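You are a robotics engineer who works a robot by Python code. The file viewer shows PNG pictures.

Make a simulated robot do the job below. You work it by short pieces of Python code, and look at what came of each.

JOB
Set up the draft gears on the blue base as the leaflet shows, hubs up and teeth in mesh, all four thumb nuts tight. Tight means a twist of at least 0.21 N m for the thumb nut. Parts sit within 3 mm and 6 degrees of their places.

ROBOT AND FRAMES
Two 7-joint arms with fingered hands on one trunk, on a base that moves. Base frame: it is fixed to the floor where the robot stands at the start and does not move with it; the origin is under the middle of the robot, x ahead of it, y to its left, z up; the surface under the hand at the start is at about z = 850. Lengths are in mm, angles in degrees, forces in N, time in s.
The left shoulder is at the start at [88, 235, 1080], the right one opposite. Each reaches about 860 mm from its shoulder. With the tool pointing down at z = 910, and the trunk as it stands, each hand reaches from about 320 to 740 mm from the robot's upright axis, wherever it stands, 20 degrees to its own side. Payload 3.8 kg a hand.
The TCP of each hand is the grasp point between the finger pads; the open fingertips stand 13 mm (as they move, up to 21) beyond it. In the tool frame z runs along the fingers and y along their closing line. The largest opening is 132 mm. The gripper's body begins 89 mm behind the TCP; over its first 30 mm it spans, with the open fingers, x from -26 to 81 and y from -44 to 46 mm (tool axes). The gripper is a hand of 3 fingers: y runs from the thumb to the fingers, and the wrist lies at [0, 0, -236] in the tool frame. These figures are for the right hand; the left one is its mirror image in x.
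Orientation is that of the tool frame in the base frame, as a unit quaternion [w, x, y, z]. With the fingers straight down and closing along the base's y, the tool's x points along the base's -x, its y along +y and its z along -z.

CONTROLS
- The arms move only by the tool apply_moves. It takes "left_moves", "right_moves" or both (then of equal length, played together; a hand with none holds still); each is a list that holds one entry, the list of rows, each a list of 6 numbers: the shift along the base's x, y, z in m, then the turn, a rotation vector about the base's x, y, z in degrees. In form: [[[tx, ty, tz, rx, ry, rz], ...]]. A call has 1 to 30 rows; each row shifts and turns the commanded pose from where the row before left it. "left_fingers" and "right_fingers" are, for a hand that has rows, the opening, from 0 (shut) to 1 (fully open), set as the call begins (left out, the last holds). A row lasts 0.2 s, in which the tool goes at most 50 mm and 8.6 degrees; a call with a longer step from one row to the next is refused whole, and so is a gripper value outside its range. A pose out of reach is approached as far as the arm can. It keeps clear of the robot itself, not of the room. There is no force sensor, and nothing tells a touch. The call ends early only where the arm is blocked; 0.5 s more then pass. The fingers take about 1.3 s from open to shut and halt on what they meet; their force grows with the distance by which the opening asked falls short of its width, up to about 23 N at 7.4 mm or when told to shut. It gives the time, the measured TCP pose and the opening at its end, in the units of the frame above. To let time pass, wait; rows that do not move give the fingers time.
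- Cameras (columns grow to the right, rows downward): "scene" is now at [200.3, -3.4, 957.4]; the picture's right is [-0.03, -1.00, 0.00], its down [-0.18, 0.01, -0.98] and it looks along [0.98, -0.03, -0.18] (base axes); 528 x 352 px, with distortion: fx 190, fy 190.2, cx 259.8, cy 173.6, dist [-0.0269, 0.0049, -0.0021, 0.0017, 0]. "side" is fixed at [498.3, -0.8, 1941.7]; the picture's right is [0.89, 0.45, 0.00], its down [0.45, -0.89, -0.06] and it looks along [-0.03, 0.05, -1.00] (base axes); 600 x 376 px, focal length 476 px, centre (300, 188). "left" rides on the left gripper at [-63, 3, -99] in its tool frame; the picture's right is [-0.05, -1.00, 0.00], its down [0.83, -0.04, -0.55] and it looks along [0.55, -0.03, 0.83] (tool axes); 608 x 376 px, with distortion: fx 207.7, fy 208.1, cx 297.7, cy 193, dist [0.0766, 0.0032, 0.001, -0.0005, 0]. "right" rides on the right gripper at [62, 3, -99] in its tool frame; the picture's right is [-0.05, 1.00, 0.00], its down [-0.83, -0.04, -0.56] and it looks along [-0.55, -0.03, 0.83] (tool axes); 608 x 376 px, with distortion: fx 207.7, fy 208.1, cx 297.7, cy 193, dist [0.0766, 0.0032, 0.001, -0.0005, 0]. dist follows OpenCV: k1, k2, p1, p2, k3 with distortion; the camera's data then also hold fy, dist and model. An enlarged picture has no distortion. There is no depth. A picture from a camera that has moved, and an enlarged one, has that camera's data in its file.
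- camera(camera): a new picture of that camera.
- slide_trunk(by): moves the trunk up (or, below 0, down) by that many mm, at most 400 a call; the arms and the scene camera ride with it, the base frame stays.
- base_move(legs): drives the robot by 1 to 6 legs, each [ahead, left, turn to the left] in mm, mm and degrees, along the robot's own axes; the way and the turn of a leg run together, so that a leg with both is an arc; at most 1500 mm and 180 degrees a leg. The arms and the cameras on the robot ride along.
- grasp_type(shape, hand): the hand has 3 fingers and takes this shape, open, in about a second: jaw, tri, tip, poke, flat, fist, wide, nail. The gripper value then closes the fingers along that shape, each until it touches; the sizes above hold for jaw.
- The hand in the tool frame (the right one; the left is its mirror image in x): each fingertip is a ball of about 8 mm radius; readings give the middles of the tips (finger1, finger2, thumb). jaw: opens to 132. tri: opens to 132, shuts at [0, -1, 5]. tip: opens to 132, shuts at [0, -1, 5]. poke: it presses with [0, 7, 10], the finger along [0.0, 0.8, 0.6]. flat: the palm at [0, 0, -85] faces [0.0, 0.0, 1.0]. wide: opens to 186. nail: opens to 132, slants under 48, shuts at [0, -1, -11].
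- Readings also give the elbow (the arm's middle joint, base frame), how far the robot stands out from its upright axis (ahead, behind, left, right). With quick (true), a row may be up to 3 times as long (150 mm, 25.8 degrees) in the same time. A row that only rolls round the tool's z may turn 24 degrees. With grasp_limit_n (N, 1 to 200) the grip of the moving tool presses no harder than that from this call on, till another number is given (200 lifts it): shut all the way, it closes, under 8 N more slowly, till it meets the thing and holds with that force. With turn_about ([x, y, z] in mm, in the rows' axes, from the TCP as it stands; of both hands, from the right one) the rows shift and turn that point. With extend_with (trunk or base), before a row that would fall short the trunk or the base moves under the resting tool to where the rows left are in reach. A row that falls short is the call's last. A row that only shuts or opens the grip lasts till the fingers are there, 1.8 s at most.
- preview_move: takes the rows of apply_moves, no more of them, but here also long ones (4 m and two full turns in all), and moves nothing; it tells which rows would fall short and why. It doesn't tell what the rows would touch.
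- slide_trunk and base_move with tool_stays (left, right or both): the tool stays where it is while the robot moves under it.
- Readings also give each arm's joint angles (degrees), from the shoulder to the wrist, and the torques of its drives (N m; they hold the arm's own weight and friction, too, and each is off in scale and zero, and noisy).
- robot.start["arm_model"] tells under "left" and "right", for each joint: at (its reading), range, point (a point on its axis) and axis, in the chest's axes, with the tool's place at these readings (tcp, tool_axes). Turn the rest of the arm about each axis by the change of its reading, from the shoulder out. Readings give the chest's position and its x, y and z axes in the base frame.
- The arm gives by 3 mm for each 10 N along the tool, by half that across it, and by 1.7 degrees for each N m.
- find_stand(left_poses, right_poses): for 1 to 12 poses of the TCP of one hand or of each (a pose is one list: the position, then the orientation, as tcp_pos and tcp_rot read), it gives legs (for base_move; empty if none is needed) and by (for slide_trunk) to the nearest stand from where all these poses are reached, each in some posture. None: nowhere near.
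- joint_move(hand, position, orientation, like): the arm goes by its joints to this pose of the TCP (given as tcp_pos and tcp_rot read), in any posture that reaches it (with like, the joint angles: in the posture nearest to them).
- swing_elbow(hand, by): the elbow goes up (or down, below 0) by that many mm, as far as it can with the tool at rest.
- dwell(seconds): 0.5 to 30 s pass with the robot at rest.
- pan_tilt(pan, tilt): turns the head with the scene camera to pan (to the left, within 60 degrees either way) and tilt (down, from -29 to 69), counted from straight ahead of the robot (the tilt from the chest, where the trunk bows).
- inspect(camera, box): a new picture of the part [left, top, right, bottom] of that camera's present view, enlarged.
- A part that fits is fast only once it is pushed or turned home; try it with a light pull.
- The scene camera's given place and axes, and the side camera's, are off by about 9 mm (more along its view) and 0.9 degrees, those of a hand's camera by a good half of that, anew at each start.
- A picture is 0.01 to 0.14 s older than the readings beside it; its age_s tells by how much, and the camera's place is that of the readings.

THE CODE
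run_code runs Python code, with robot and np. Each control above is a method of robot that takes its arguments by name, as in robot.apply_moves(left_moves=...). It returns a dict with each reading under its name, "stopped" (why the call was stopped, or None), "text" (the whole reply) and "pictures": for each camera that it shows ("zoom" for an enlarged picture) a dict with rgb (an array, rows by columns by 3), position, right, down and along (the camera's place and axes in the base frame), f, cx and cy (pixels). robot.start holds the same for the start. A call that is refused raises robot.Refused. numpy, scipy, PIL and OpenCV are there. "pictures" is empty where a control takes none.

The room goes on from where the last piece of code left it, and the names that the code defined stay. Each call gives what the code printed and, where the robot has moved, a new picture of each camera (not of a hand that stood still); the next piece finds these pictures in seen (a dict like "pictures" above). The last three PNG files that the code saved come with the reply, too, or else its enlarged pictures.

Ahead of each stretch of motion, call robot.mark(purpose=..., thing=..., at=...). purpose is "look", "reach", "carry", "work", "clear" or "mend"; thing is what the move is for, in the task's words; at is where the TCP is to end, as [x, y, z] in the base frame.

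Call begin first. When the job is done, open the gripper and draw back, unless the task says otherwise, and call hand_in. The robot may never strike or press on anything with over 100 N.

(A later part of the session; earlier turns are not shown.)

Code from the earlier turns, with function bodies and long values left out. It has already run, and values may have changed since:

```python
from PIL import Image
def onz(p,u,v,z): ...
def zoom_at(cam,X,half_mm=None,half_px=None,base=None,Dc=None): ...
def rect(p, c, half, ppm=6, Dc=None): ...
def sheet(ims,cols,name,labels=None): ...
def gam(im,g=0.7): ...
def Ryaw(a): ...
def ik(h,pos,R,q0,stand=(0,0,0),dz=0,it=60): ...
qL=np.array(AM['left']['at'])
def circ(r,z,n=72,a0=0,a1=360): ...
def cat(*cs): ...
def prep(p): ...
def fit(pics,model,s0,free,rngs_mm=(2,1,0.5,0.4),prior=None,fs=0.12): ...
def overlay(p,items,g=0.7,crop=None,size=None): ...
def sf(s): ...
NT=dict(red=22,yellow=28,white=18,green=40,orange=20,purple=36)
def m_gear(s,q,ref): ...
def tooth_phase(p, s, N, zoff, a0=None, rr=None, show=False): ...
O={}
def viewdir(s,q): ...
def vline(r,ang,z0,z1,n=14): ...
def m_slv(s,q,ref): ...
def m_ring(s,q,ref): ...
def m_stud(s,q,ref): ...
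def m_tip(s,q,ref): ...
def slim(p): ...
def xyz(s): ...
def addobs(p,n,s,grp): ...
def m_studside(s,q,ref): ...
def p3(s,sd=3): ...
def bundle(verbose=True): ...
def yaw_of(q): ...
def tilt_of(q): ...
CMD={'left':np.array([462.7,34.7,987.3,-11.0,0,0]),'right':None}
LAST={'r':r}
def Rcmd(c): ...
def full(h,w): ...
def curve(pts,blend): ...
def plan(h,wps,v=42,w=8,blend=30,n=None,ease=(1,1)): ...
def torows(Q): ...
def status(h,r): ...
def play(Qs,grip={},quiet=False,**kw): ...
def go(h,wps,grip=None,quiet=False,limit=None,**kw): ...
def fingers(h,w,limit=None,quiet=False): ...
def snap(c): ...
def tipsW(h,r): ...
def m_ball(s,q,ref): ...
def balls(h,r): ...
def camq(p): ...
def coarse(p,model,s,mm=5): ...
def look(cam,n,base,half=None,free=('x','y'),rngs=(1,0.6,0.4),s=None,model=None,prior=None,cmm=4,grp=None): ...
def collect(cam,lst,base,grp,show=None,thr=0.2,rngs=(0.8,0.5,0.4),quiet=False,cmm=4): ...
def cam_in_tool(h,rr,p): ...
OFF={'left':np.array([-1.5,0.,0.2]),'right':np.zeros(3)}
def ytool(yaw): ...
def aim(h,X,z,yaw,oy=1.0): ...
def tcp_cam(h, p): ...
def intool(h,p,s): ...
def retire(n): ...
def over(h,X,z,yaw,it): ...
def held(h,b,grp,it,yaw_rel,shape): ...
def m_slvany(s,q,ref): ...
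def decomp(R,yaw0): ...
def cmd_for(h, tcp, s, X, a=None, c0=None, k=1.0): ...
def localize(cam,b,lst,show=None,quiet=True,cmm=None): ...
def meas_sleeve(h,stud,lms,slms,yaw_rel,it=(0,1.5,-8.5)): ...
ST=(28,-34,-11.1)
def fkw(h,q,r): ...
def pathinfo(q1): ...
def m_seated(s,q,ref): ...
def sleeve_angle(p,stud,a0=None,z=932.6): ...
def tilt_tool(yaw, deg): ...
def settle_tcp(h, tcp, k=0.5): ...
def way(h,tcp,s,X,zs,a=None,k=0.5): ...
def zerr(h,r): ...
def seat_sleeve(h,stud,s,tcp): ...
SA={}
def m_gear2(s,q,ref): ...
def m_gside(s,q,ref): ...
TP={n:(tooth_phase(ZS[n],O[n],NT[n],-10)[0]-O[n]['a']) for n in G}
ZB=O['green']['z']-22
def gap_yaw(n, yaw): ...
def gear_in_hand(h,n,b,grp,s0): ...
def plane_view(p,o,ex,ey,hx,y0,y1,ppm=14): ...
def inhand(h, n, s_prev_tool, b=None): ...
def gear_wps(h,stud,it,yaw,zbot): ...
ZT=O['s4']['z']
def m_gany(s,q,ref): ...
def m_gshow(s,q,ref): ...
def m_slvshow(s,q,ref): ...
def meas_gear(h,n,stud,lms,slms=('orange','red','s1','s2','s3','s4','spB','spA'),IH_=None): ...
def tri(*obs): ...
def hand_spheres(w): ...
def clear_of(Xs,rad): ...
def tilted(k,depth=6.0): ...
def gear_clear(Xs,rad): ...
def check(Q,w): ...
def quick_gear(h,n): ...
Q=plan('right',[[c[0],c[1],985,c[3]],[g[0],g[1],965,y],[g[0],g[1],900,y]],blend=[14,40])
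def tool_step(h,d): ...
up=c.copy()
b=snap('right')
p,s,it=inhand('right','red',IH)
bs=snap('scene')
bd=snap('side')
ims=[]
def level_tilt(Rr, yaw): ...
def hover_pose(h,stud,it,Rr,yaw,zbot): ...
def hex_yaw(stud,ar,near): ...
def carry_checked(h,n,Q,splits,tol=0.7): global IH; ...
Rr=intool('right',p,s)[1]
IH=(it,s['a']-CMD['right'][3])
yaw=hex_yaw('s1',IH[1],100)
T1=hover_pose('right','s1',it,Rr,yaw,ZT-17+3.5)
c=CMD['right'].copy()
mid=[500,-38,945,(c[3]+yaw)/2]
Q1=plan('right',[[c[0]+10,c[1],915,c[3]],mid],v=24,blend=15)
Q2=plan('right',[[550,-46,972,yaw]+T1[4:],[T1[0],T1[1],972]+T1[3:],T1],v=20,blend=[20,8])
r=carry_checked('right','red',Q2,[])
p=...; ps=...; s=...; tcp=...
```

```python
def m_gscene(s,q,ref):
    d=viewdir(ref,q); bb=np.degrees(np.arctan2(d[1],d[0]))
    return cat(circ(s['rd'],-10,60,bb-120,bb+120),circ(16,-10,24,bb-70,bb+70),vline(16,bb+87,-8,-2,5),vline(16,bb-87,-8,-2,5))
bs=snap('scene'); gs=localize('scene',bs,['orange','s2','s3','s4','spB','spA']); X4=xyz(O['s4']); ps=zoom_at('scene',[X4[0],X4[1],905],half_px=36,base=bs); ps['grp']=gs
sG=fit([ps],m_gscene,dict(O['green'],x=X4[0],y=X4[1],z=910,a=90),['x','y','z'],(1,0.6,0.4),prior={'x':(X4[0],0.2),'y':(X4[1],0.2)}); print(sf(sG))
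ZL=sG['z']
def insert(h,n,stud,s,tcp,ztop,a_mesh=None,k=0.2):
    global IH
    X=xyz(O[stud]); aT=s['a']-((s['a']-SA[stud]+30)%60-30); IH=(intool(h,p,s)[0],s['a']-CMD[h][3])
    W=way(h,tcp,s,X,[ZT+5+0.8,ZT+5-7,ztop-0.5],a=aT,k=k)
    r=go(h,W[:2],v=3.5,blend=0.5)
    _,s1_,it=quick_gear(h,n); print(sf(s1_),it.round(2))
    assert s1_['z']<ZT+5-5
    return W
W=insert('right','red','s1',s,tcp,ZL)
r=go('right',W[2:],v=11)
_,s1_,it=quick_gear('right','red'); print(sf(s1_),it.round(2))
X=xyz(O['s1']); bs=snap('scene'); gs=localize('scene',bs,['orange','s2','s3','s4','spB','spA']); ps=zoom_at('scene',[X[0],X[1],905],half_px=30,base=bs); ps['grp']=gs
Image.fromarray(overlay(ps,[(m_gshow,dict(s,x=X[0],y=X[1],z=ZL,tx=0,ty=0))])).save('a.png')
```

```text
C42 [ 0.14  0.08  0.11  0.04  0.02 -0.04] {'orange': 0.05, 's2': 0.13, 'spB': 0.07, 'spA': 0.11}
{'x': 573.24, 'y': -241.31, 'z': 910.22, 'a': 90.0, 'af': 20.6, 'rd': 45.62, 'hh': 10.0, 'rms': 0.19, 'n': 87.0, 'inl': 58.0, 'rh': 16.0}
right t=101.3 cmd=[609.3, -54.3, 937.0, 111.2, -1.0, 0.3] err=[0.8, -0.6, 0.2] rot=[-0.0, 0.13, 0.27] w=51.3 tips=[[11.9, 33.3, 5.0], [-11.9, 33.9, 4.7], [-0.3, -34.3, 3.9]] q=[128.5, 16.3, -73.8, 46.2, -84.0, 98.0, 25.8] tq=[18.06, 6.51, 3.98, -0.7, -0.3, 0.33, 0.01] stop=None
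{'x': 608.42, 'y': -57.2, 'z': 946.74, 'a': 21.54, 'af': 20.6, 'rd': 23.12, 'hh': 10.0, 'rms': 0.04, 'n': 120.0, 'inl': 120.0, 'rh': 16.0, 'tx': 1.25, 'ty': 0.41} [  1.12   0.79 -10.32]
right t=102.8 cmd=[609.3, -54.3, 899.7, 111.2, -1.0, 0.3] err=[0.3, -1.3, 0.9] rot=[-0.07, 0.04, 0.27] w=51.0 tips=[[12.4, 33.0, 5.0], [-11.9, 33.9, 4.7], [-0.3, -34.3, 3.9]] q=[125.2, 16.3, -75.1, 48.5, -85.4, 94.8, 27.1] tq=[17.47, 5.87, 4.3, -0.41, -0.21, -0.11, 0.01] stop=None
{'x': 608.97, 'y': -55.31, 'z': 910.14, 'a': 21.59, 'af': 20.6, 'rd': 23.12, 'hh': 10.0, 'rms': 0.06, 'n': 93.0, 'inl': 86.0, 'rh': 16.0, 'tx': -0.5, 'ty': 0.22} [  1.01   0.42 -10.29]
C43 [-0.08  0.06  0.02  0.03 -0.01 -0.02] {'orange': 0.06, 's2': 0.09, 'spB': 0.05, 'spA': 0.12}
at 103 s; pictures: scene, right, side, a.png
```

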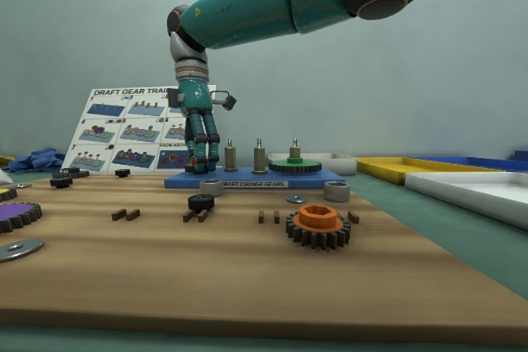

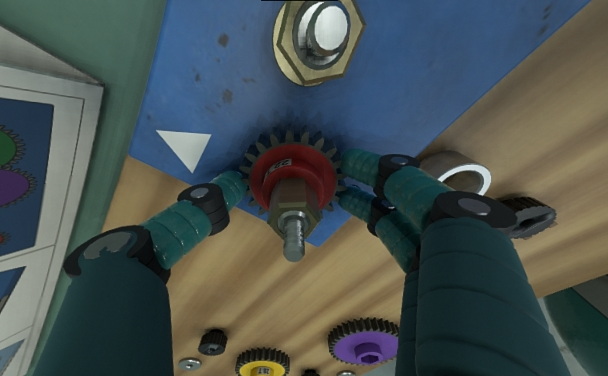

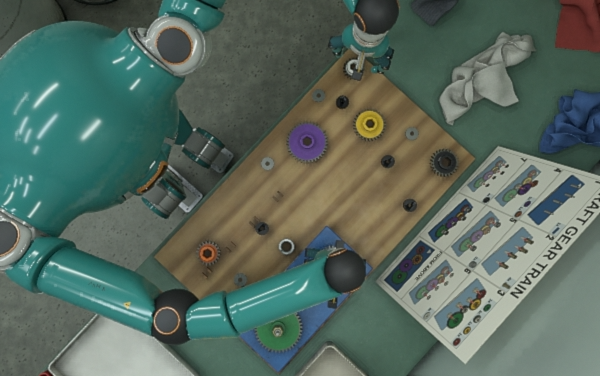

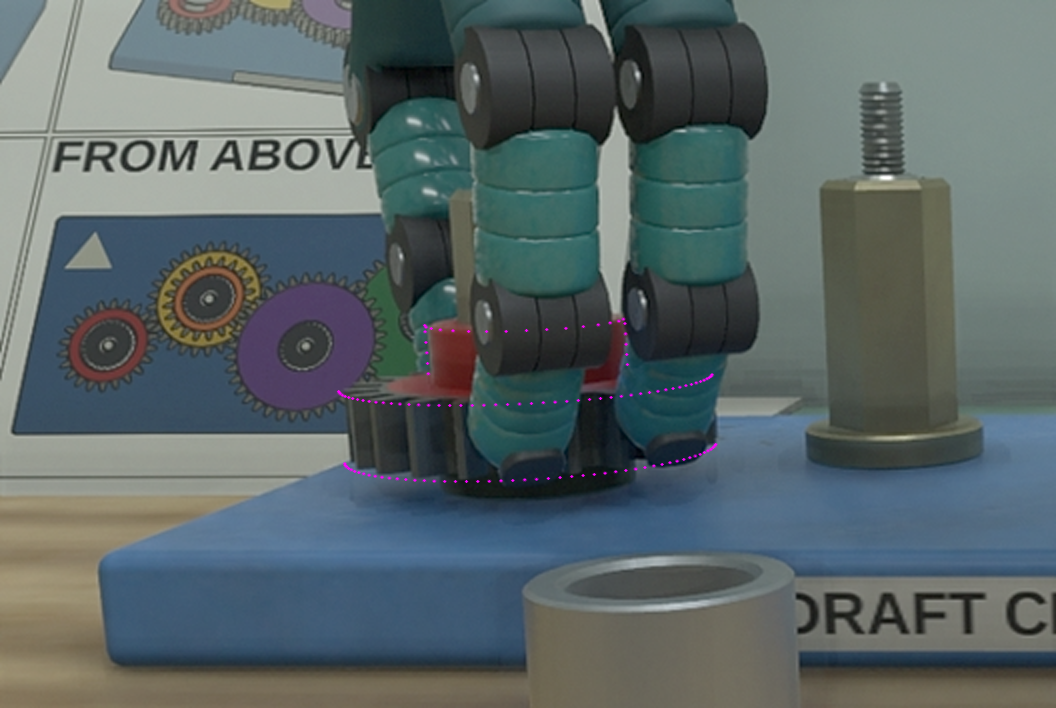

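```python
robot.mark(purpose='clear',thing='red gear',at=[372,-270,960])
r=fingers('right',70,quiet=True)
c=CMD['right'].copy()
r=go('right',[[c[0],c[1],988,c[3]],[470,-175,985,100],[372,-270,965,92]],blend=[14,60])
bd=snap('side')
def seated_gear(n,stud,z,a0,bd):
    X=xyz(O[stud]); p=zoom_at('side',[X[0],X[1],z],half_mm=60,base=bd)
    s=fit([p],lambda s,q,ref:circ(s['rd'],-10,90),dict(O[n],x=X[0],y=X[1],z=z,a=a0),['x','y'],(1,0.5,0.3))
    return p,s,tooth_phase(p,s,NT[n],-10)
ims=[]; PH={}
for n,st_ in (('green','s4'),('red','s1')):
    p,s,ph=seated_gear(n,st_,ZL,0,bd); PH[n]=ph[0]; print(n,(xyz(s)-xyz(O[st_])).round(2),s['rms'],np.round(ph,2)); ims.append(gam(rect(p,[s['x'],s['y'],ZL-10],60,4)))
    s4=sleeve_angle(p,st_,z=ZT-17); print(st_,sf(s4)); SA[st_]=s4['a']%60
sheet(ims,2,'a.png')
```

```text
right t=106.8 cmd=[372.0, -270.0, 965.0, 92.0, 0.0, 0.0] err=[1.0, -0.9, 0.3] rot=[0.08, -0.08, 0.43] w=69.6 tips=[[12.2, 43.0, 5.4], [-11.8, 43.0, 5.0], [0.8, -44.1, 3.7]] q=[117.6, 75.7, -62.8, 128.0, -68.6, 96.2, 68.3] tq=[10.43, 2.56, 5.08, -2.17, 0.09, 0.08, -0.03] stop=None
green [ -0.2    0.25 -38.82] 0.1678988513186823 [ 2.94  0.09 40.  ]
s4 {'rb': 7.25, 'at': 17.9, 'af': 20.0, 'rf': 15.95, 'hf': 43.3, 'x': 573.08, 'y': -241.26, 'z': 932.04, 'a': 29.85, 'rms': 0.03, 'n': 50.0, 'inl': 50.0}
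red [  0.46  -0.31 -38.83] 0.0879655712243598 [-2.29  0.16 22.  ]
s1 {'rb': 7.25, 'at': 17.9, 'af': 20.0, 'rf': 15.95, 'hf': 43.3, 'x': 609.45, 'y': -55.47, 'z': 932.04, 'a': 21.44, 'rms': 0.02, 'n': 50.0, 'inl': 50.0}
at 107 s; pictures: scene, right, side, a.png
```

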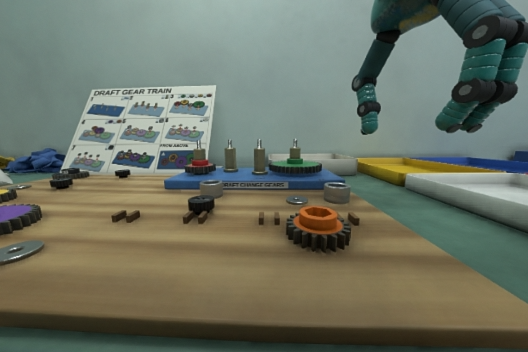

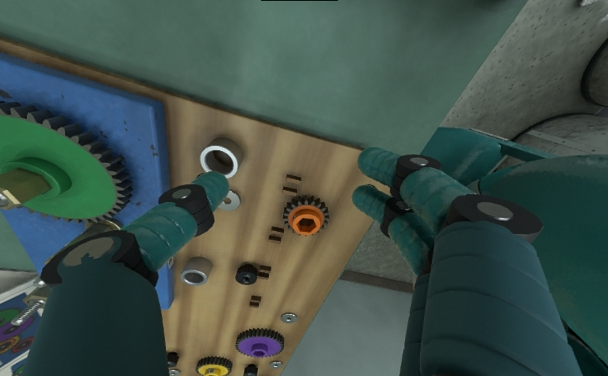

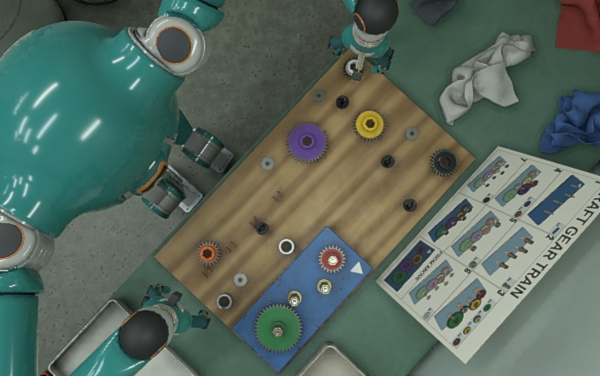

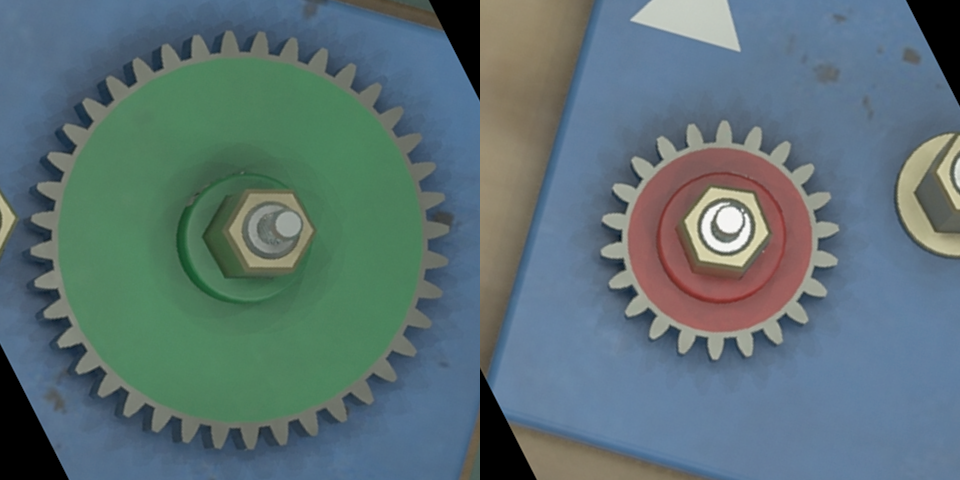

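```python
def pick_gear(h,n,yaw,opening,tgt=(0,0.8,-10.5),limit=15,k=0.5):
    # from the pause above the gear: measure, go down, close
    b=snap(h); p,s=gear_in_hand(h,n,b,None,dict(O[n])); it,Rr=intool(h,p,s); t,Rt=tcp_cam(h,b); ph=tooth_phase(p,s,NT[n],-10); print(sf(s),it.round(2),np.round(ph,2),'tooth-hex',round((ph[0]-s['a'])%(360/NT[n]),2),round(TP[n]%(360/NT[n]),2))
    c=CMD[h].copy(); X=c[:3]+Rcmd(c)@it; Xw=xyz(O[n])-OFF[h]; print('by hand cam',X.round(2),'by map',Xw.round(2)); X=k*X+(1-k)*Xw
    g=list(X-Ryaw(yaw)@np.array(tgt))+[yaw]
    r=go(h,[g],grip=opening,v=20)
    b=snap(h); p,s=gear_in_hand(h,n,b,None,s); it,Rr=intool(h,p,s); print('down',it.round(2))
    d=it-np.array(tgt); d[:2]*=(np.abs(d[:2])>0.8); d[2]=d[2] if d[2]>0.35 else 0
    if np.any(d):
        c=CMD[h].copy(); dn=tool_step(h,d); r=play({h:np.array([c,dn,dn,dn,dn,dn])},{h:0},grasp_limit_n=limit)
    else: r=fingers(h,0,limit=limit)
    b=snap(h); p,s=gear_in_hand(h,n,b,None,s); it,Rr=intool(h,p,s); print('shut',sf(s),it.round(2))
    Image.fromarray(overlay(p,[(m_gear,s)],crop=2,size=600)).save('a.png')
    return p,s,it
OFF['left']=np.array([0.1,0.4,-0.3])
robot.mark(purpose='reach',thing='white gear',at=[462,353,876])
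y=gap_yaw('white',-80); print(y)
p,s,it=pick_gear('left','white',y,62)
```

```text
-78.93519420178922
{'x': 462.54, 'y': 351.57, 'z': 887.15, 'a': -2.52, 'af': 20.6, 'rd': 18.12, 'hh': 10.0, 'rms': 0.03, 'n': 96.0, 'inl': 96.0, 'rh': 16.0, 'tx': 0.14, 'ty': -0.03} [-0.36 -0.64 52.82] [ 0.99  0.09 18.  ] tooth-hex 3.51 4.21
by hand cam [461.83 352.41 887.18] by map [462.3  352.48 886.48]
left t=108.1 cmd=[461.3, 352.3, 876.3, -78.9, 0.0, 0.0] err=[-1.2, -0.3, -0.2] rot=[0.06, 0.25, 0.38] w=61.7 tips=[[-11.1, 39.3, 5.0], [12.1, 39.3, 5.5], [-0.1, -40.1, 3.9]] q=[95.4, 123.9, -77.6, 122.5, -74.4, 75.0, -136.7] tq=[3.01, 3.53, 4.83, -1.88, -0.07, -0.21, 0.25] stop=None
down [-0.74  0.09 -9.99]
left t=110.3 cmd=[461.3, 352.3, 875.8, -78.9, 0.0, 0.0] err=[-0.8, -0.2, 0.4] rot=[0.15, 0.18, 0.38] w=40.4 tips=[[-12.5, 28.1, 5.3], [12.2, 28.4, 4.6], [-0.3, -28.7, 4.2]] q=[95.4, 123.9, -77.5, 122.5, -74.4, 74.9, -136.7] tq=[2.96, 3.07, 4.77, -1.2, 0.23, 0.03, 0.17] stop=None
shut {'x': 463.41, 'y': 352.07, 'z': 885.45, 'a': -2.73, 'af': 20.6, 'rd': 18.12, 'hh': 10.0, 'rms': 0.03, 'n': 94.0, 'inl': 91.0, 'rh': 16.0, 'tx': -0.03, 'ty': 0.04} [-0.58  0.83 -9.93]
at 110 s; pictures: scene, left, side, a.png
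```

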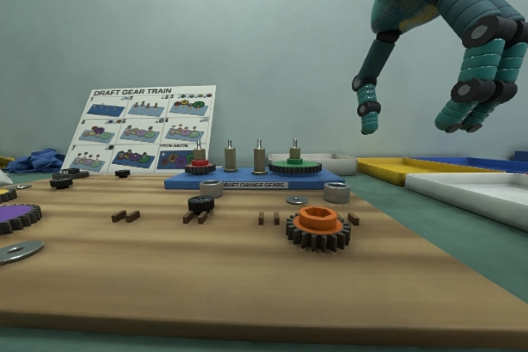

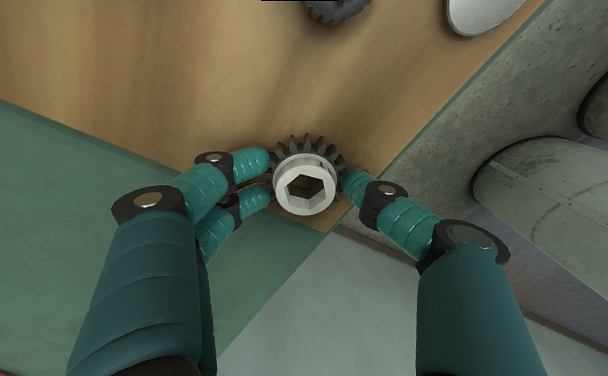

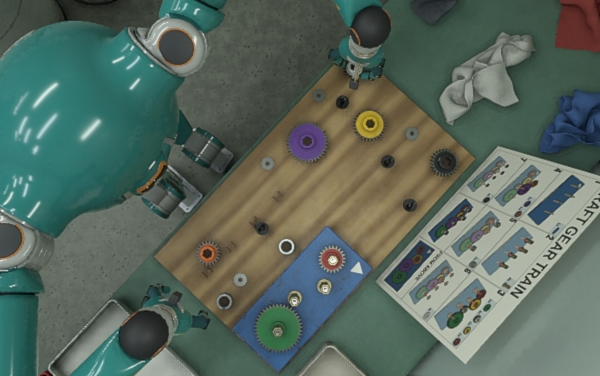

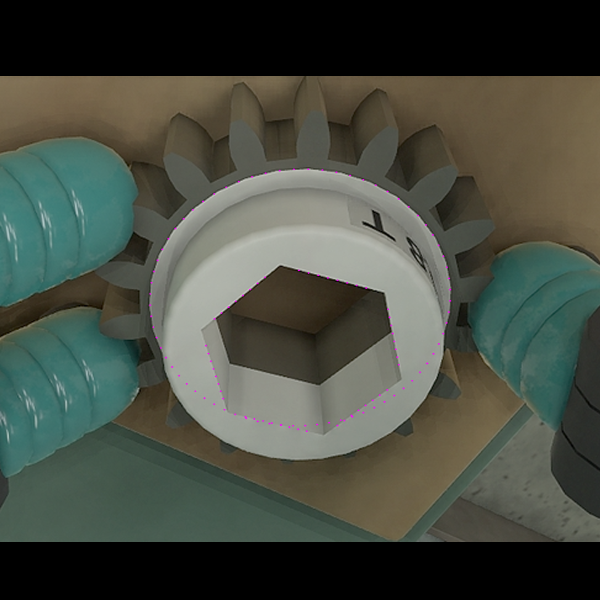

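```python
retire('white'); IH=(it,s['a']-CMD['left'][3])
robot.mark(purpose='carry',thing='white gear',at=[575,-169,900])
c=CMD['left'].copy()
r=carry_checked('left','white',plan('left',[[c[0],c[1],895,c[3]],[c[0]+8,c[1]-40,915,c[3]]],v=14,blend=12),[])
p,s,it=inhand('left','white',IH); Rr=intool('left',p,s)[1]; yaw=hex_yaw('s3',IH[1],-100); T1=hover_pose('left','s3',it,Rr,yaw,ZT-17+3.5); print(np.round(T1,1))
Q=plan('left',[[505,120,930,-88]],v=28); r=carry_checked('left','white',Q,[])
Q=plan('left',[[535,0,972,-95],[T1[0],T1[1],972]+T1[3:],T1],v=24,blend=[40,8]); r=carry_checked('left','white',Q,[]); print(status('left',r))
s,tcp,p,ps=meas_gear('left','white','s3',['s1','s2','s4','spA','nutD','purple','yellow','washB','washC','spB','orange','nutB','nutC','washA','nutA'],slms=('orange','s1','s2','s4','spB','spA'))
```

```text
[469. 312. 915. -79.   0.   0.] w 39.9 [-0.42  0.   -9.17] 76.2 97
Traceback (most recent call last):
  File "code73", line 5, in <module>
    r=carry_checked('left','white',plan('left',[[c[0],c[1],895,c[3]],[c[0]+8,c[1]-40,915,c[3]]],v=14,blend=12),[])
  File "code69", line 15, in carry_checked
    if it[2]-z0>tol or s['inl']<60: raise RuntimeError('slipping')
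                                    ^^^^^^^^^^^^^^^^^^^^^^^^^^^^^^
RuntimeError: slipping
at 112 s; pictures: scene, left, side, 751_zoom.png
```

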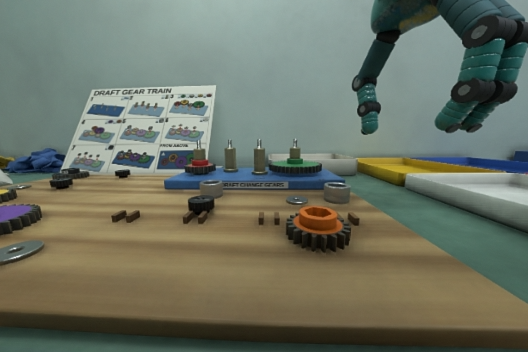

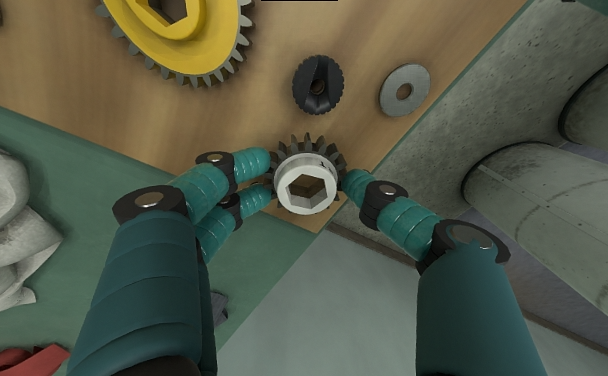

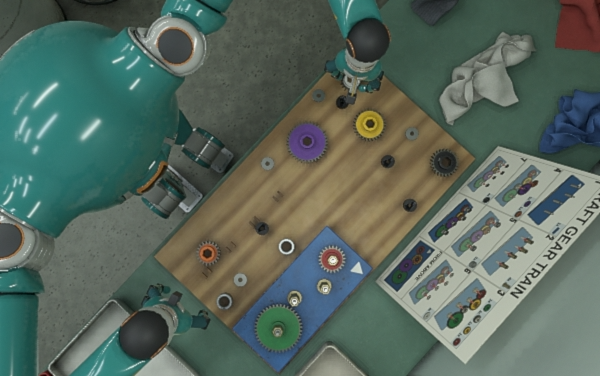

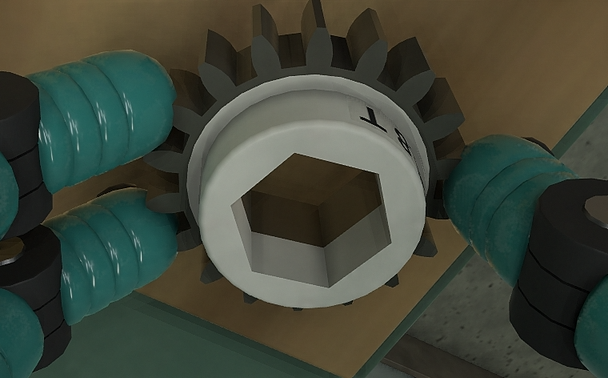

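```python
b=snap('left'); p,s,it=inhand('left','white',IH,b); Rr=intool('left',p,s)[1]; print(it.round(2),Rr[:,2].round(3),sf(s))
bs=snap('scene')
try:
    ps=zoom_at('scene',xyz(s),half_px=30,base=bs); Image.fromarray(overlay(ps,[],g=0.5)).save('b.png')
except Exception as e: print(e)
br=snap('right'); pr=zoom_at('right',xyz(s),half_px=32,base=br); Image.fromarray(overlay(pr,[],g=0.5)).save('c.png')
print(LAST['r']['left_fingertips'])
p=zoom_at('left',xyz(s)-[0,0,10],half_mm=42,base=b); Image.fromarray(overlay(p,[(m_gear,s)],g=0.5)).save('a.png')
```

```text
[-0.42  0.01 -9.17] [ 0.012 -0.028 -1.   ] {'x': 471.12, 'y': 312.13, 'z': 923.86, 'a': -2.76, 'af': 20.6, 'rd': 18.12, 'hh': 10.0, 'rms': 0.03, 'n': 99.0, 'inl': 97.0, 'rh': 16.0, 'tx': -0.31, 'ty': -1.5}
-296 is not a number from 0 to 528
Traceback (most recent call last):
  File "code74", line 7, in <module>
    br=snap('right'); pr=zoom_at('right',xyz(s),half_px=32,base=br); Image.fromarray(overlay(pr,[],g=0.5)).save('c.png')
                         ~~~~~~~^^^^^^^^^^^^^^^^^^^^^^^^^^^^^^^^^^^
  File "code7", line 11, in zoom_at
    p=robot.inspect(camera=cam,box=[int(round(t)) for t in box])['pictures']['zoom']
      ~~~~~~~~~~~~~^^^^^^^^^^^^^^^^^^^^^^^^^^^^^^^^^^^^^^^^^^^^^
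Refused: 379 is not a number from 0 to 376
at 112 s; pictures: 754_zoom.png
```

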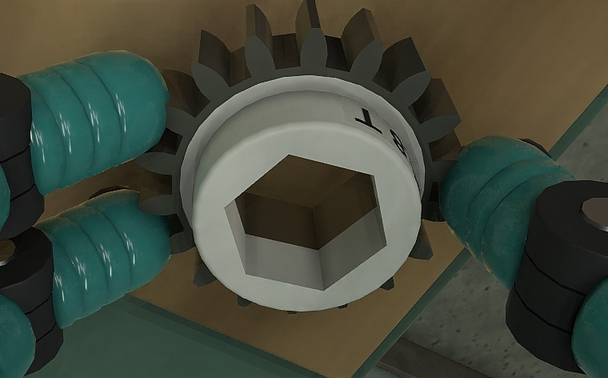

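```python
IH=(it,s['a']-CMD['left'][3])
Q=plan('left',[[486,245,908,-81]],v=16); r=carry_checked('left','white',Q,[],tol=0.35)
p,s,it=inhand('left','white',IH); print(intool('left',p,s)[1][:,2].round(3),r['left_fingertips'])
```

```text
[486. 245. 908. -81.   0.   0.] w 39.9 [-0.42 -0.06 -9.12] 76.3 98
[ 0.012 -0.03  -0.999] [[-11.9, 27.5, 4.8], [12.4, 26.6, 4.9], [0.4, -29.9, 4.3]]
at 114 s; pictures: scene, left, side, 759_zoom.png, 761_zoom.png
```

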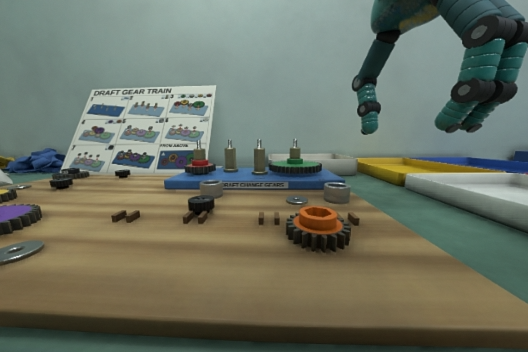

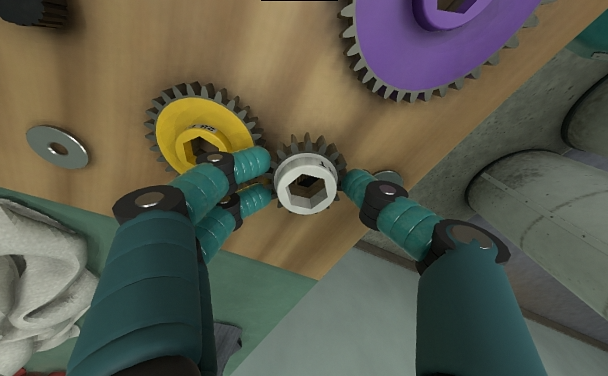

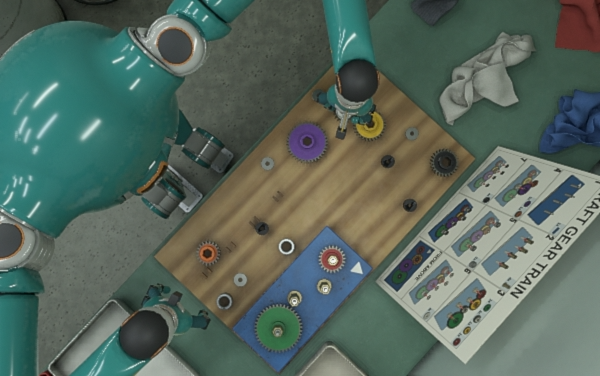

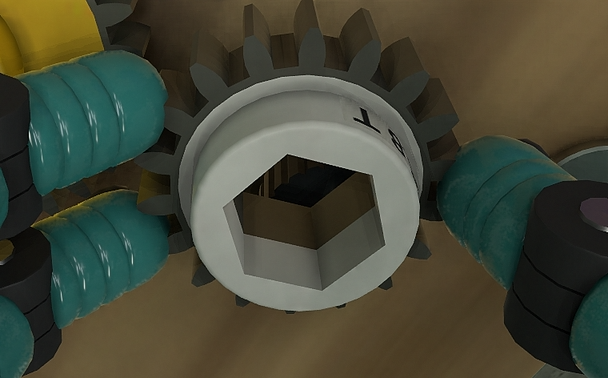

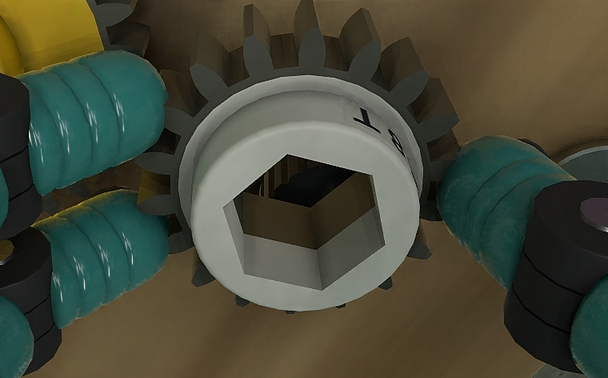

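```python
Rr=intool('left',p,s)[1]; yaw=hex_yaw('s3',IH[1],-100); T1=hover_pose('left','s3',it,Rr,yaw,ZT-17+3.5); print(np.round(T1,1))
Q=plan('left',[[520,10,925,-92]],v=22); r=carry_checked('left','white',Q,[],tol=0.35)
Q=plan('left',[[530,-70,970,-98],[T1[0],T1[1],970]+T1[3:],T1],v=18,blend=[30,8]); r=carry_checked('left','white',Q,[],tol=1.0); print(status('left',r))
s,tcp,p,ps=meas_gear('left','white','s3',['s1','s2','s4','spA','nutD','purple','yellow','washB','washC','spB','orange','nutB','nutC','washA','nutA'],slms=('orange','s1','s2','s4','spB','spA'))
```

```text
[ 575.5 -168.6  948.7 -103.2    1.1    1.5]
[520.  10. 925. -92.   0.   0.] w 0.0 [ 0.78  3.25 -9.48] 79.4 16
Traceback (most recent call last):
  File "code76", line 3, in <module>
    Q=plan('left',[[520,10,925,-92]],v=22); r=carry_checked('left','white',Q,[],tol=0.35)
                                              ~~~~~~~~~~~~~^^^^^^^^^^^^^^^^^^^^^^^^^^^^^^
  File "code69", line 15, in carry_checked
    if it[2]-z0>tol or s['inl']<60: raise RuntimeError('slipping')
                                    ^^^^^^^^^^^^^^^^^^^^^^^^^^^^^^
RuntimeError: slipping
at 117 s; pictures: scene, left, side, 765_zoom.png
```

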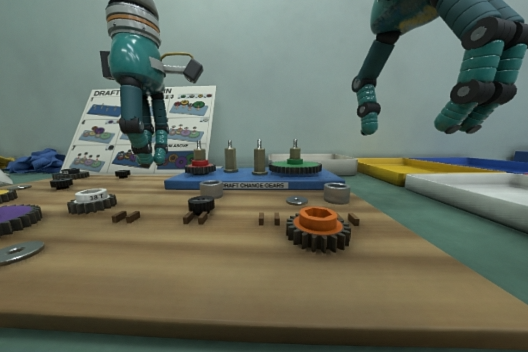

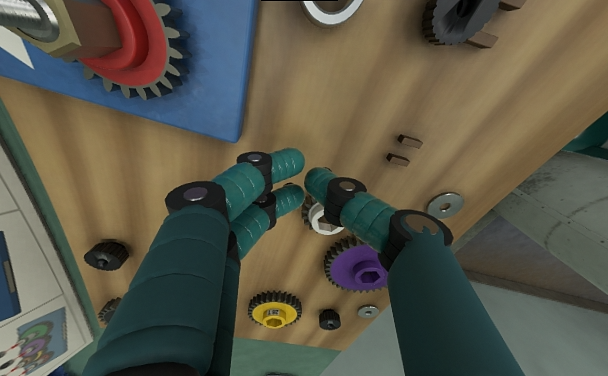

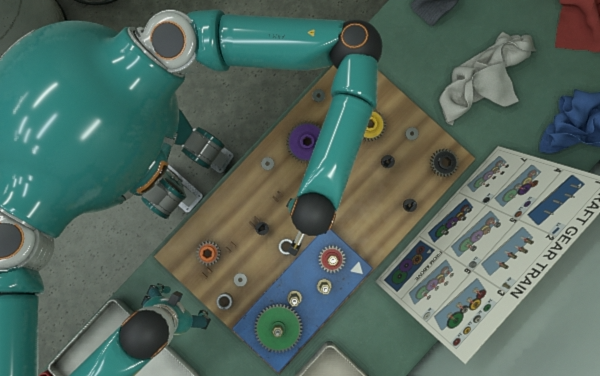

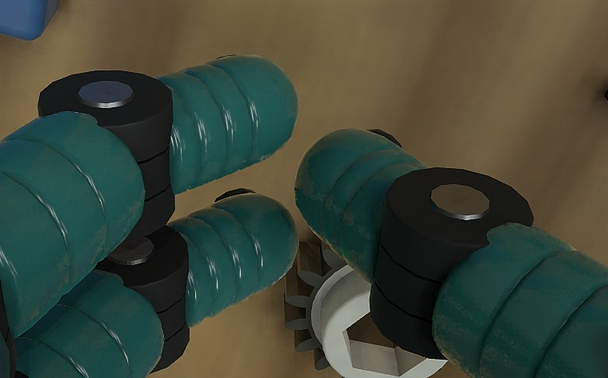

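```python
b=snap('left'); bs=snap('scene'); bd=snap('side')
gs=localize('scene',bs,['orange','s1','s2','s3','s4','spB','spA','nutD'])
gl=localize('left',b,['purple','yellow','nutA','washB','washD','nutC'],quiet=False)
X0=onz(camq(dict(bs,cam='scene',grp=gs)),92,192,886.2); print(X0)
ps=zoom_at('scene',X0-[0,0,8],half_mm=40,base=bs); ps['grp']=gs; Image.fromarray(overlay(ps,[])).save('a.png')
pl=zoom_at('left',X0-[0,0,8],half_mm=45,base=b); pl['grp']=gl; Image.fromarray(overlay(pl,[])).save('b.png')
```

```text
C44 [-0.    0.19  0.17  0.02  0.02 -0.04] {'orange': 0.06, 's2': 0.08, 'spB': 0.05, 'spA': 0.03, 'nutD': 0.05}
left purple [ 1.   0.2 -0.6] 0.08; yellow [ 1.   0.3 -0.5] 0.09; nutA [ 1.1 -0.8  0.1] 0.09; washB [ 0.7  0.4 -0.9] 0.09; washD [ 0.8  0.3 -0.4] 0.07; nutC [ 0.3 -0.7  0.1] 0.07
L45 [-1.02  0.03  0.6  -0.04  0.   -0.01] {'purple': 0.04, 'yellow': 0.08, 'nutA': 0.04, 'washB': 0.1, 'washD': 0.11, 'nutC': 0.05}
[491.33560759  71.27630033 886.2       ]
at 117 s; pictures: a.png, b.png
```

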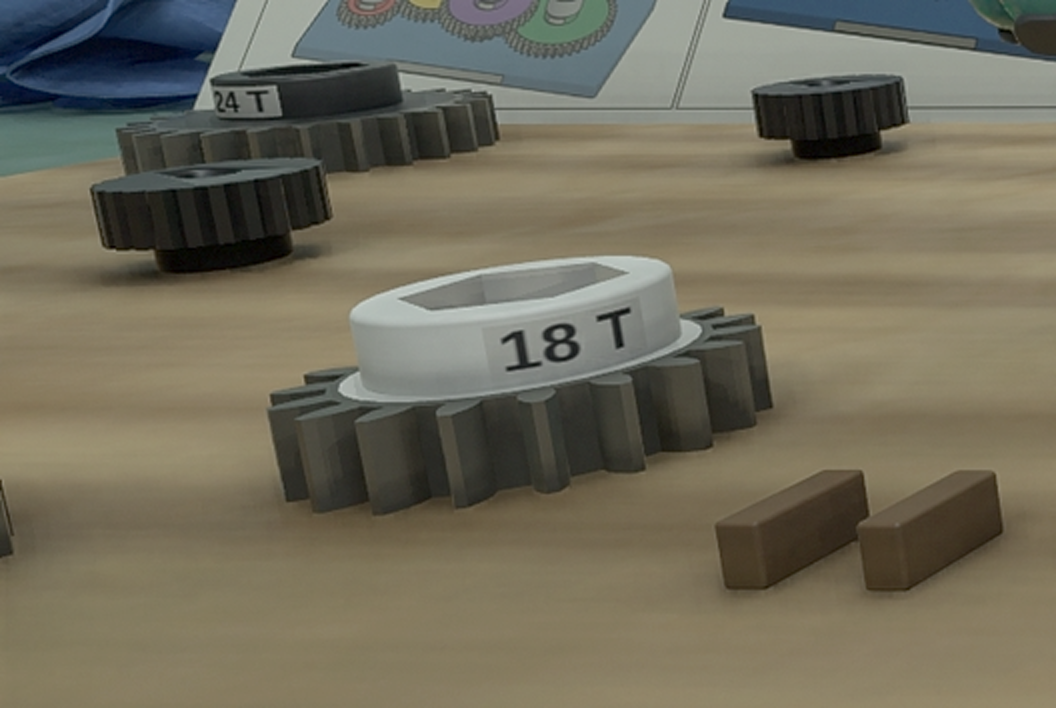

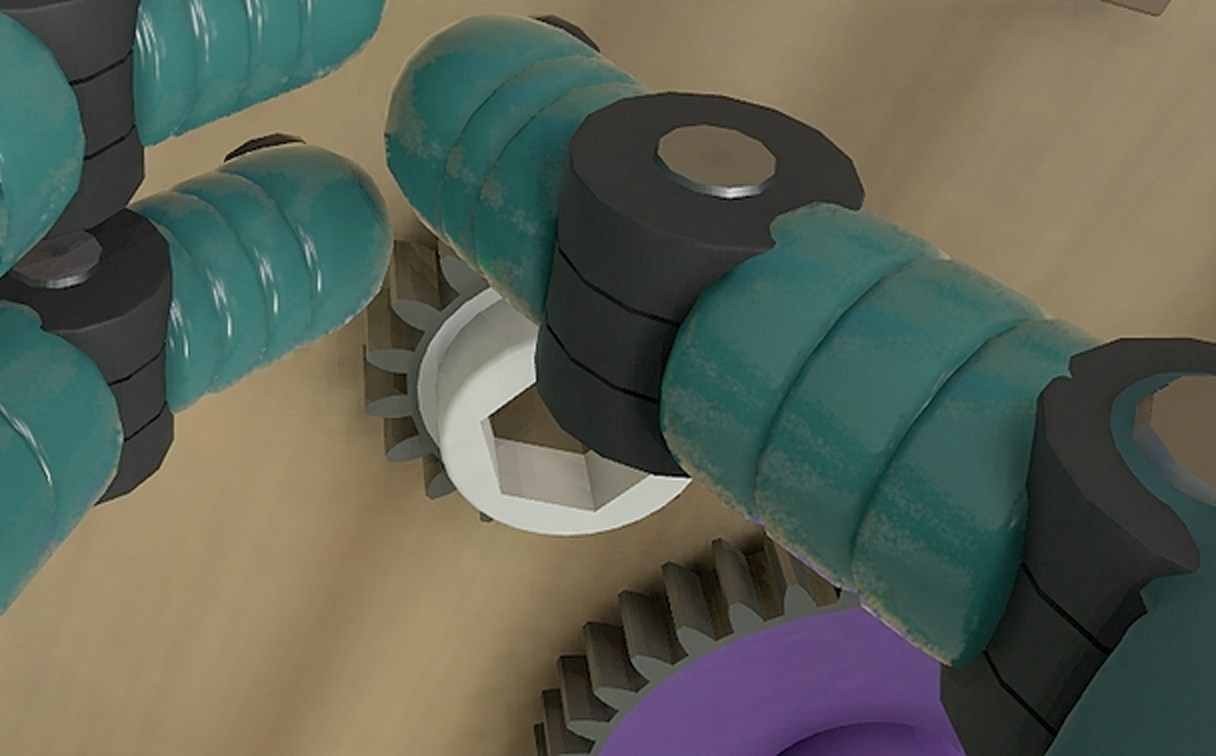

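```python
best=None
for a in range(0,60,10):
    s0=dict(O['white'],x=X0[0],y=X0[1],z=886.2,a=float(a))
    s=fit([ps],m_gscene,coarse(ps,m_gscene,s0,5),['x','y','z'],(1.5,0.8,0.5),prior={'z':(886.2,0.2)})
    s=coarse(pl,m_gear,dict(s,z=886.2),8); s=fit([pl,ps],m_gear,s,['x','y','a'],(1.5,0.8,0.5))
    if best is None or s['inl']>best['inl']: best=s
print(sf(best)); sheet([overlay(pl,[(m_gear,best)],crop=1.6,size=450),overlay(ps,[(m_gear,best)],crop=1.6,size=450)],2,'a.png')
def prev(h,wps):
    Q=np.array([CMD[h]]+[full(h,w) for w in wps]); return robot.preview_move(**{h+'_moves':[torows(Q)]})['text'].split('\n')[0]
Xb=xyz(O['washB'])
for y in (-90,-60,-120):
    print(y,prev('left',[[494,72,876,y],[494,72,882,y],[Xb[0],Xb[1],882,y],[Xb[0],Xb[1],875,y],[450,0,930,y]]))
print(ik('left',[Xb[0],Xb[1],876],Ryaw(-90),qL,ST))
```

```text
{'x': 495.36, 'y': 74.23, 'z': 886.2, 'a': 46.04, 'af': 20.6, 'rd': 18.12, 'hh': 10.0, 'rms': 0.09, 'n': 169.0, 'inl': 154.0, 'rh': 16.0}
-90 every row is in reach
-60 every row is in reach
-120 every row is in reach
(array([106.23815085,  76.77789303, -67.01926849, 143.02294382,
       -81.282829  ,  87.24202037, -77.8020754 ]), np.float64(9.099386826154683e-14), np.float64(0.9770561826921664))
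at 117 s; pictures: scene, side, a.png
```

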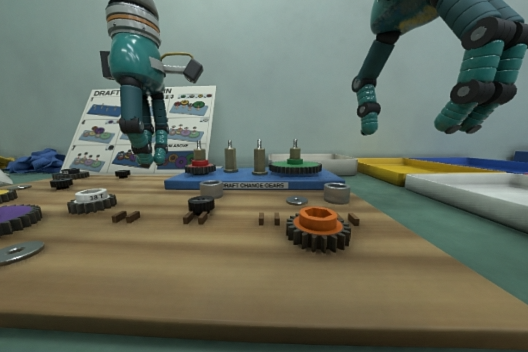

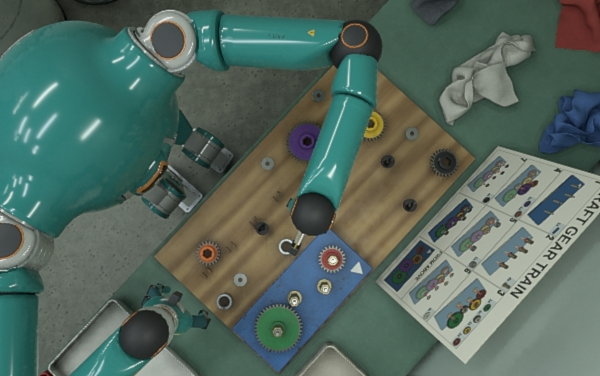

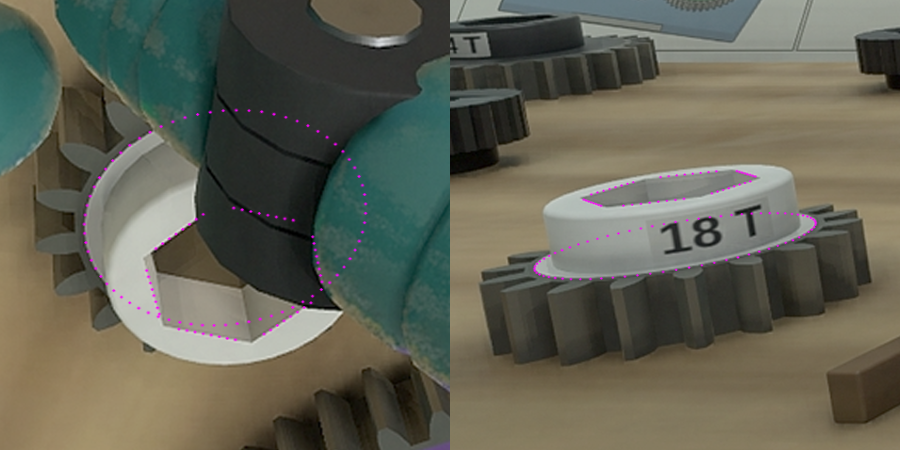

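```python
O['white']=dict(O['white'],x=best['x'],y=best['y'],z=ZB+22,a=best['a']); TP['white']=3.8
robot.mark(purpose='mend',thing='white gear',at=[495,74,876])
y=gap_yaw('white',-90); X=xyz(O['white']); g=aim('left',X,905,y,0.8); print(y)
r=go('left',[g],grip=62,n=6)
p,s,it=pick_gear('left','white',y,62,limit=12,k=0.7)
IH=(it,s['a']-CMD['left'][3]); c=CMD['left'].copy(); Xb=xyz(O['washB']); T=over('left',Xb,ZB+4+22+it[2]+1.5,y,it); print(np.round(T,1),c.round(1))
```

```text
-90.15804715057766
left t=118.6 cmd=[494.5, 73.8, 905.3, -90.2, 0.0, 0.0] err=[1.4, -0.5, 0.4] rot=[0.16, 0.16, 0.16] w=61.8 tips=[[-12.4, 39.5, 5.3], [11.3, 37.7, 6.1], [-0.1, -39.6, 4.4]] q=[108.4, 76.3, -66.3, 120.8, -79.0, 92.3, -98.9] tq=[11.59, 1.88, 5.25, -1.05, 0.14, -0.13, 0.17] stop=None
{'x': 494.66, 'y': 73.41, 'z': 887.62, 'a': 46.39, 'af': 20.6, 'rd': 18.12, 'hh': 10.0, 'rms': 0.02, 'n': 94.0, 'inl': 93.0, 'rh': 16.0, 'tx': 0.15, 'ty': 0.25} [-0.23 -0.52 18.91] [-9.92  0.08 18.  ] tooth-hex 3.68 3.8
by hand cam [493.94  73.61 886.39] by map [495.26  73.83 886.5 ]
left t=119.9 cmd=[493.5, 73.7, 875.9, -90.2, 0.0, 0.0] err=[-1.7, -0.6, 0.7] rot=[0.16, 0.16, 0.16] w=61.6 tips=[[-12.4, 39.5, 5.3], [12.4, 37.4, 4.8], [-0.1, -39.6, 4.4]] q=[107.1, 76.3, -69.4, 122.4, -82.0, 88.9, -98.0] tq=[10.61, 2.01, 5.13, -0.13, 0.1, -0.24, 0.18] stop=None
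down [ -0.04   2.34 -10.02]
left t=121.4 cmd=[495.1, 73.7, 875.4, -90.2, 0.0, 0.0] err=[-0.1, -1.0, 1.2] rot=[0.16, -0.16, -0.0] w=44.1 tips=[[-12.1, 29.0, 6.1], [11.7, 30.7, 5.3], [-0.1, -32.9, 3.8]] q=[107.2, 76.1, -69.3, 122.1, -82.2, 88.9, -98.1] tq=[9.66, 1.32, 3.3, 0.82, 0.82, 0.03, 0.14] stop=None
shut {'x': 497.0, 'y': 73.36, 'z': 885.38, 'a': 46.96, 'af': 20.6, 'rd': 18.12, 'hh': 10.0, 'rms': 0.02, 'n': 98.0, 'inl': 97.0, 'rh': 16.0, 'tx': 0.2, 'ty': 0.04} [ 0.78  0.97 -9.49]
[384.8  68.  882.5 -90.2] [495.1  73.7 875.4 -90.2   0.    0. ]
at 121 s; pictures: scene, left, side, a.png
```

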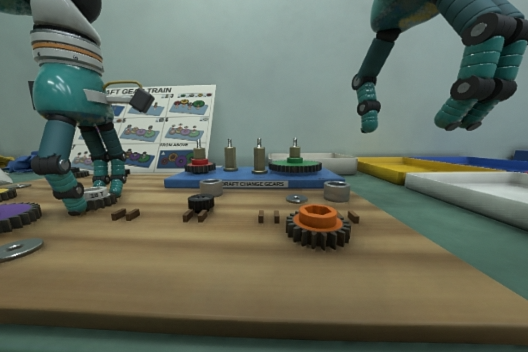

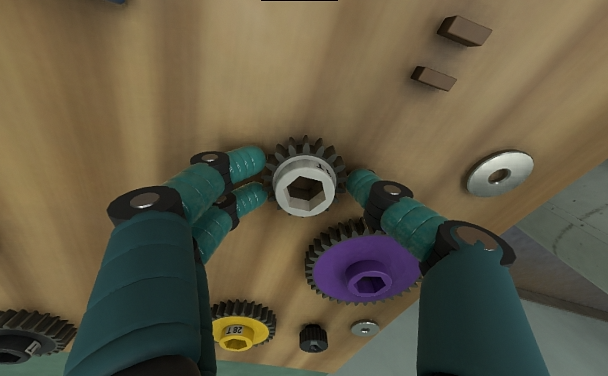

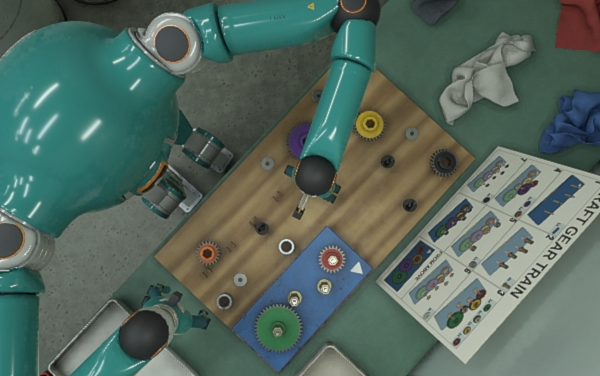

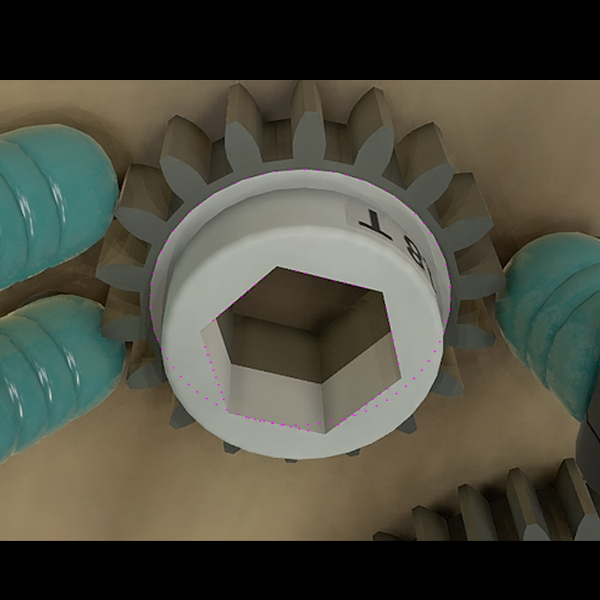

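```python
c=CMD['left'].copy(); up=c.copy(); up[2]+=0.7
r=play({'left':np.array([c,up,up,up,up])})
p,s,it=inhand('left','white',IH); print(it.round(2),intool('left',p,s)[1][:,2].round(3)); IH=(it,s['a']-CMD['left'][3])
assert r['left_width']<42.5
c=CMD['left'].copy()
r=go('left',[[c[0],c[1],883,c[3]]],v=4)
p,s,it=inhand('left','white',IH); print(it.round(2),intool('left',p,s)[1][:,2].round(3)); IH=(it,s['a']-CMD['left'][3])
bs=snap('scene'); ps=zoom_at('scene',xyz(s)-[0,0,8],half_px=32,base=bs); Image.fromarray(overlay(ps,[],g=0.55)).save('a.png')
```

```text
left t=122.4 cmd=[495.1, 73.7, 876.1, -90.2, 0.0, 0.0] err=[0.6, -1.0, 0.1] rot=[0.16, 0.16, -0.0] w=40.5 tips=[[-12.0, 28.1, 5.2], [11.7, 27.9, 5.1], [-0.2, -28.6, 4.0]] q=[107.1, 76.1, -69.4, 121.9, -81.9, 89.0, -98.3] tq=[10.87, 1.74, 4.69, -0.61, 0.3, -0.05, 0.09] stop=None
[ 0.24  1.   -9.85] [ 0.    -0.002 -1.   ]
left t=123.5 cmd=[495.1, 73.7, 883.0, -90.2, 0.0, 0.0] err=[-0.2, -1.1, 2.1] rot=[0.16, 0.16, -0.0] w=40.3 tips=[[-12.0, 28.1, 5.2], [12.6, 28.0, 5.4], [0.3, -30.3, 4.2]] q=[107.8, 76.2, -68.8, 121.4, -81.0, 89.8, -98.6] tq=[11.63, 1.86, 5.6, -0.84, 0.2, -0.01, 0.06] stop=None
[ 0.2   0.82 -9.53] [-0.    -0.004 -1.   ]
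at 124 s; pictures: scene, left, side, a.png
```

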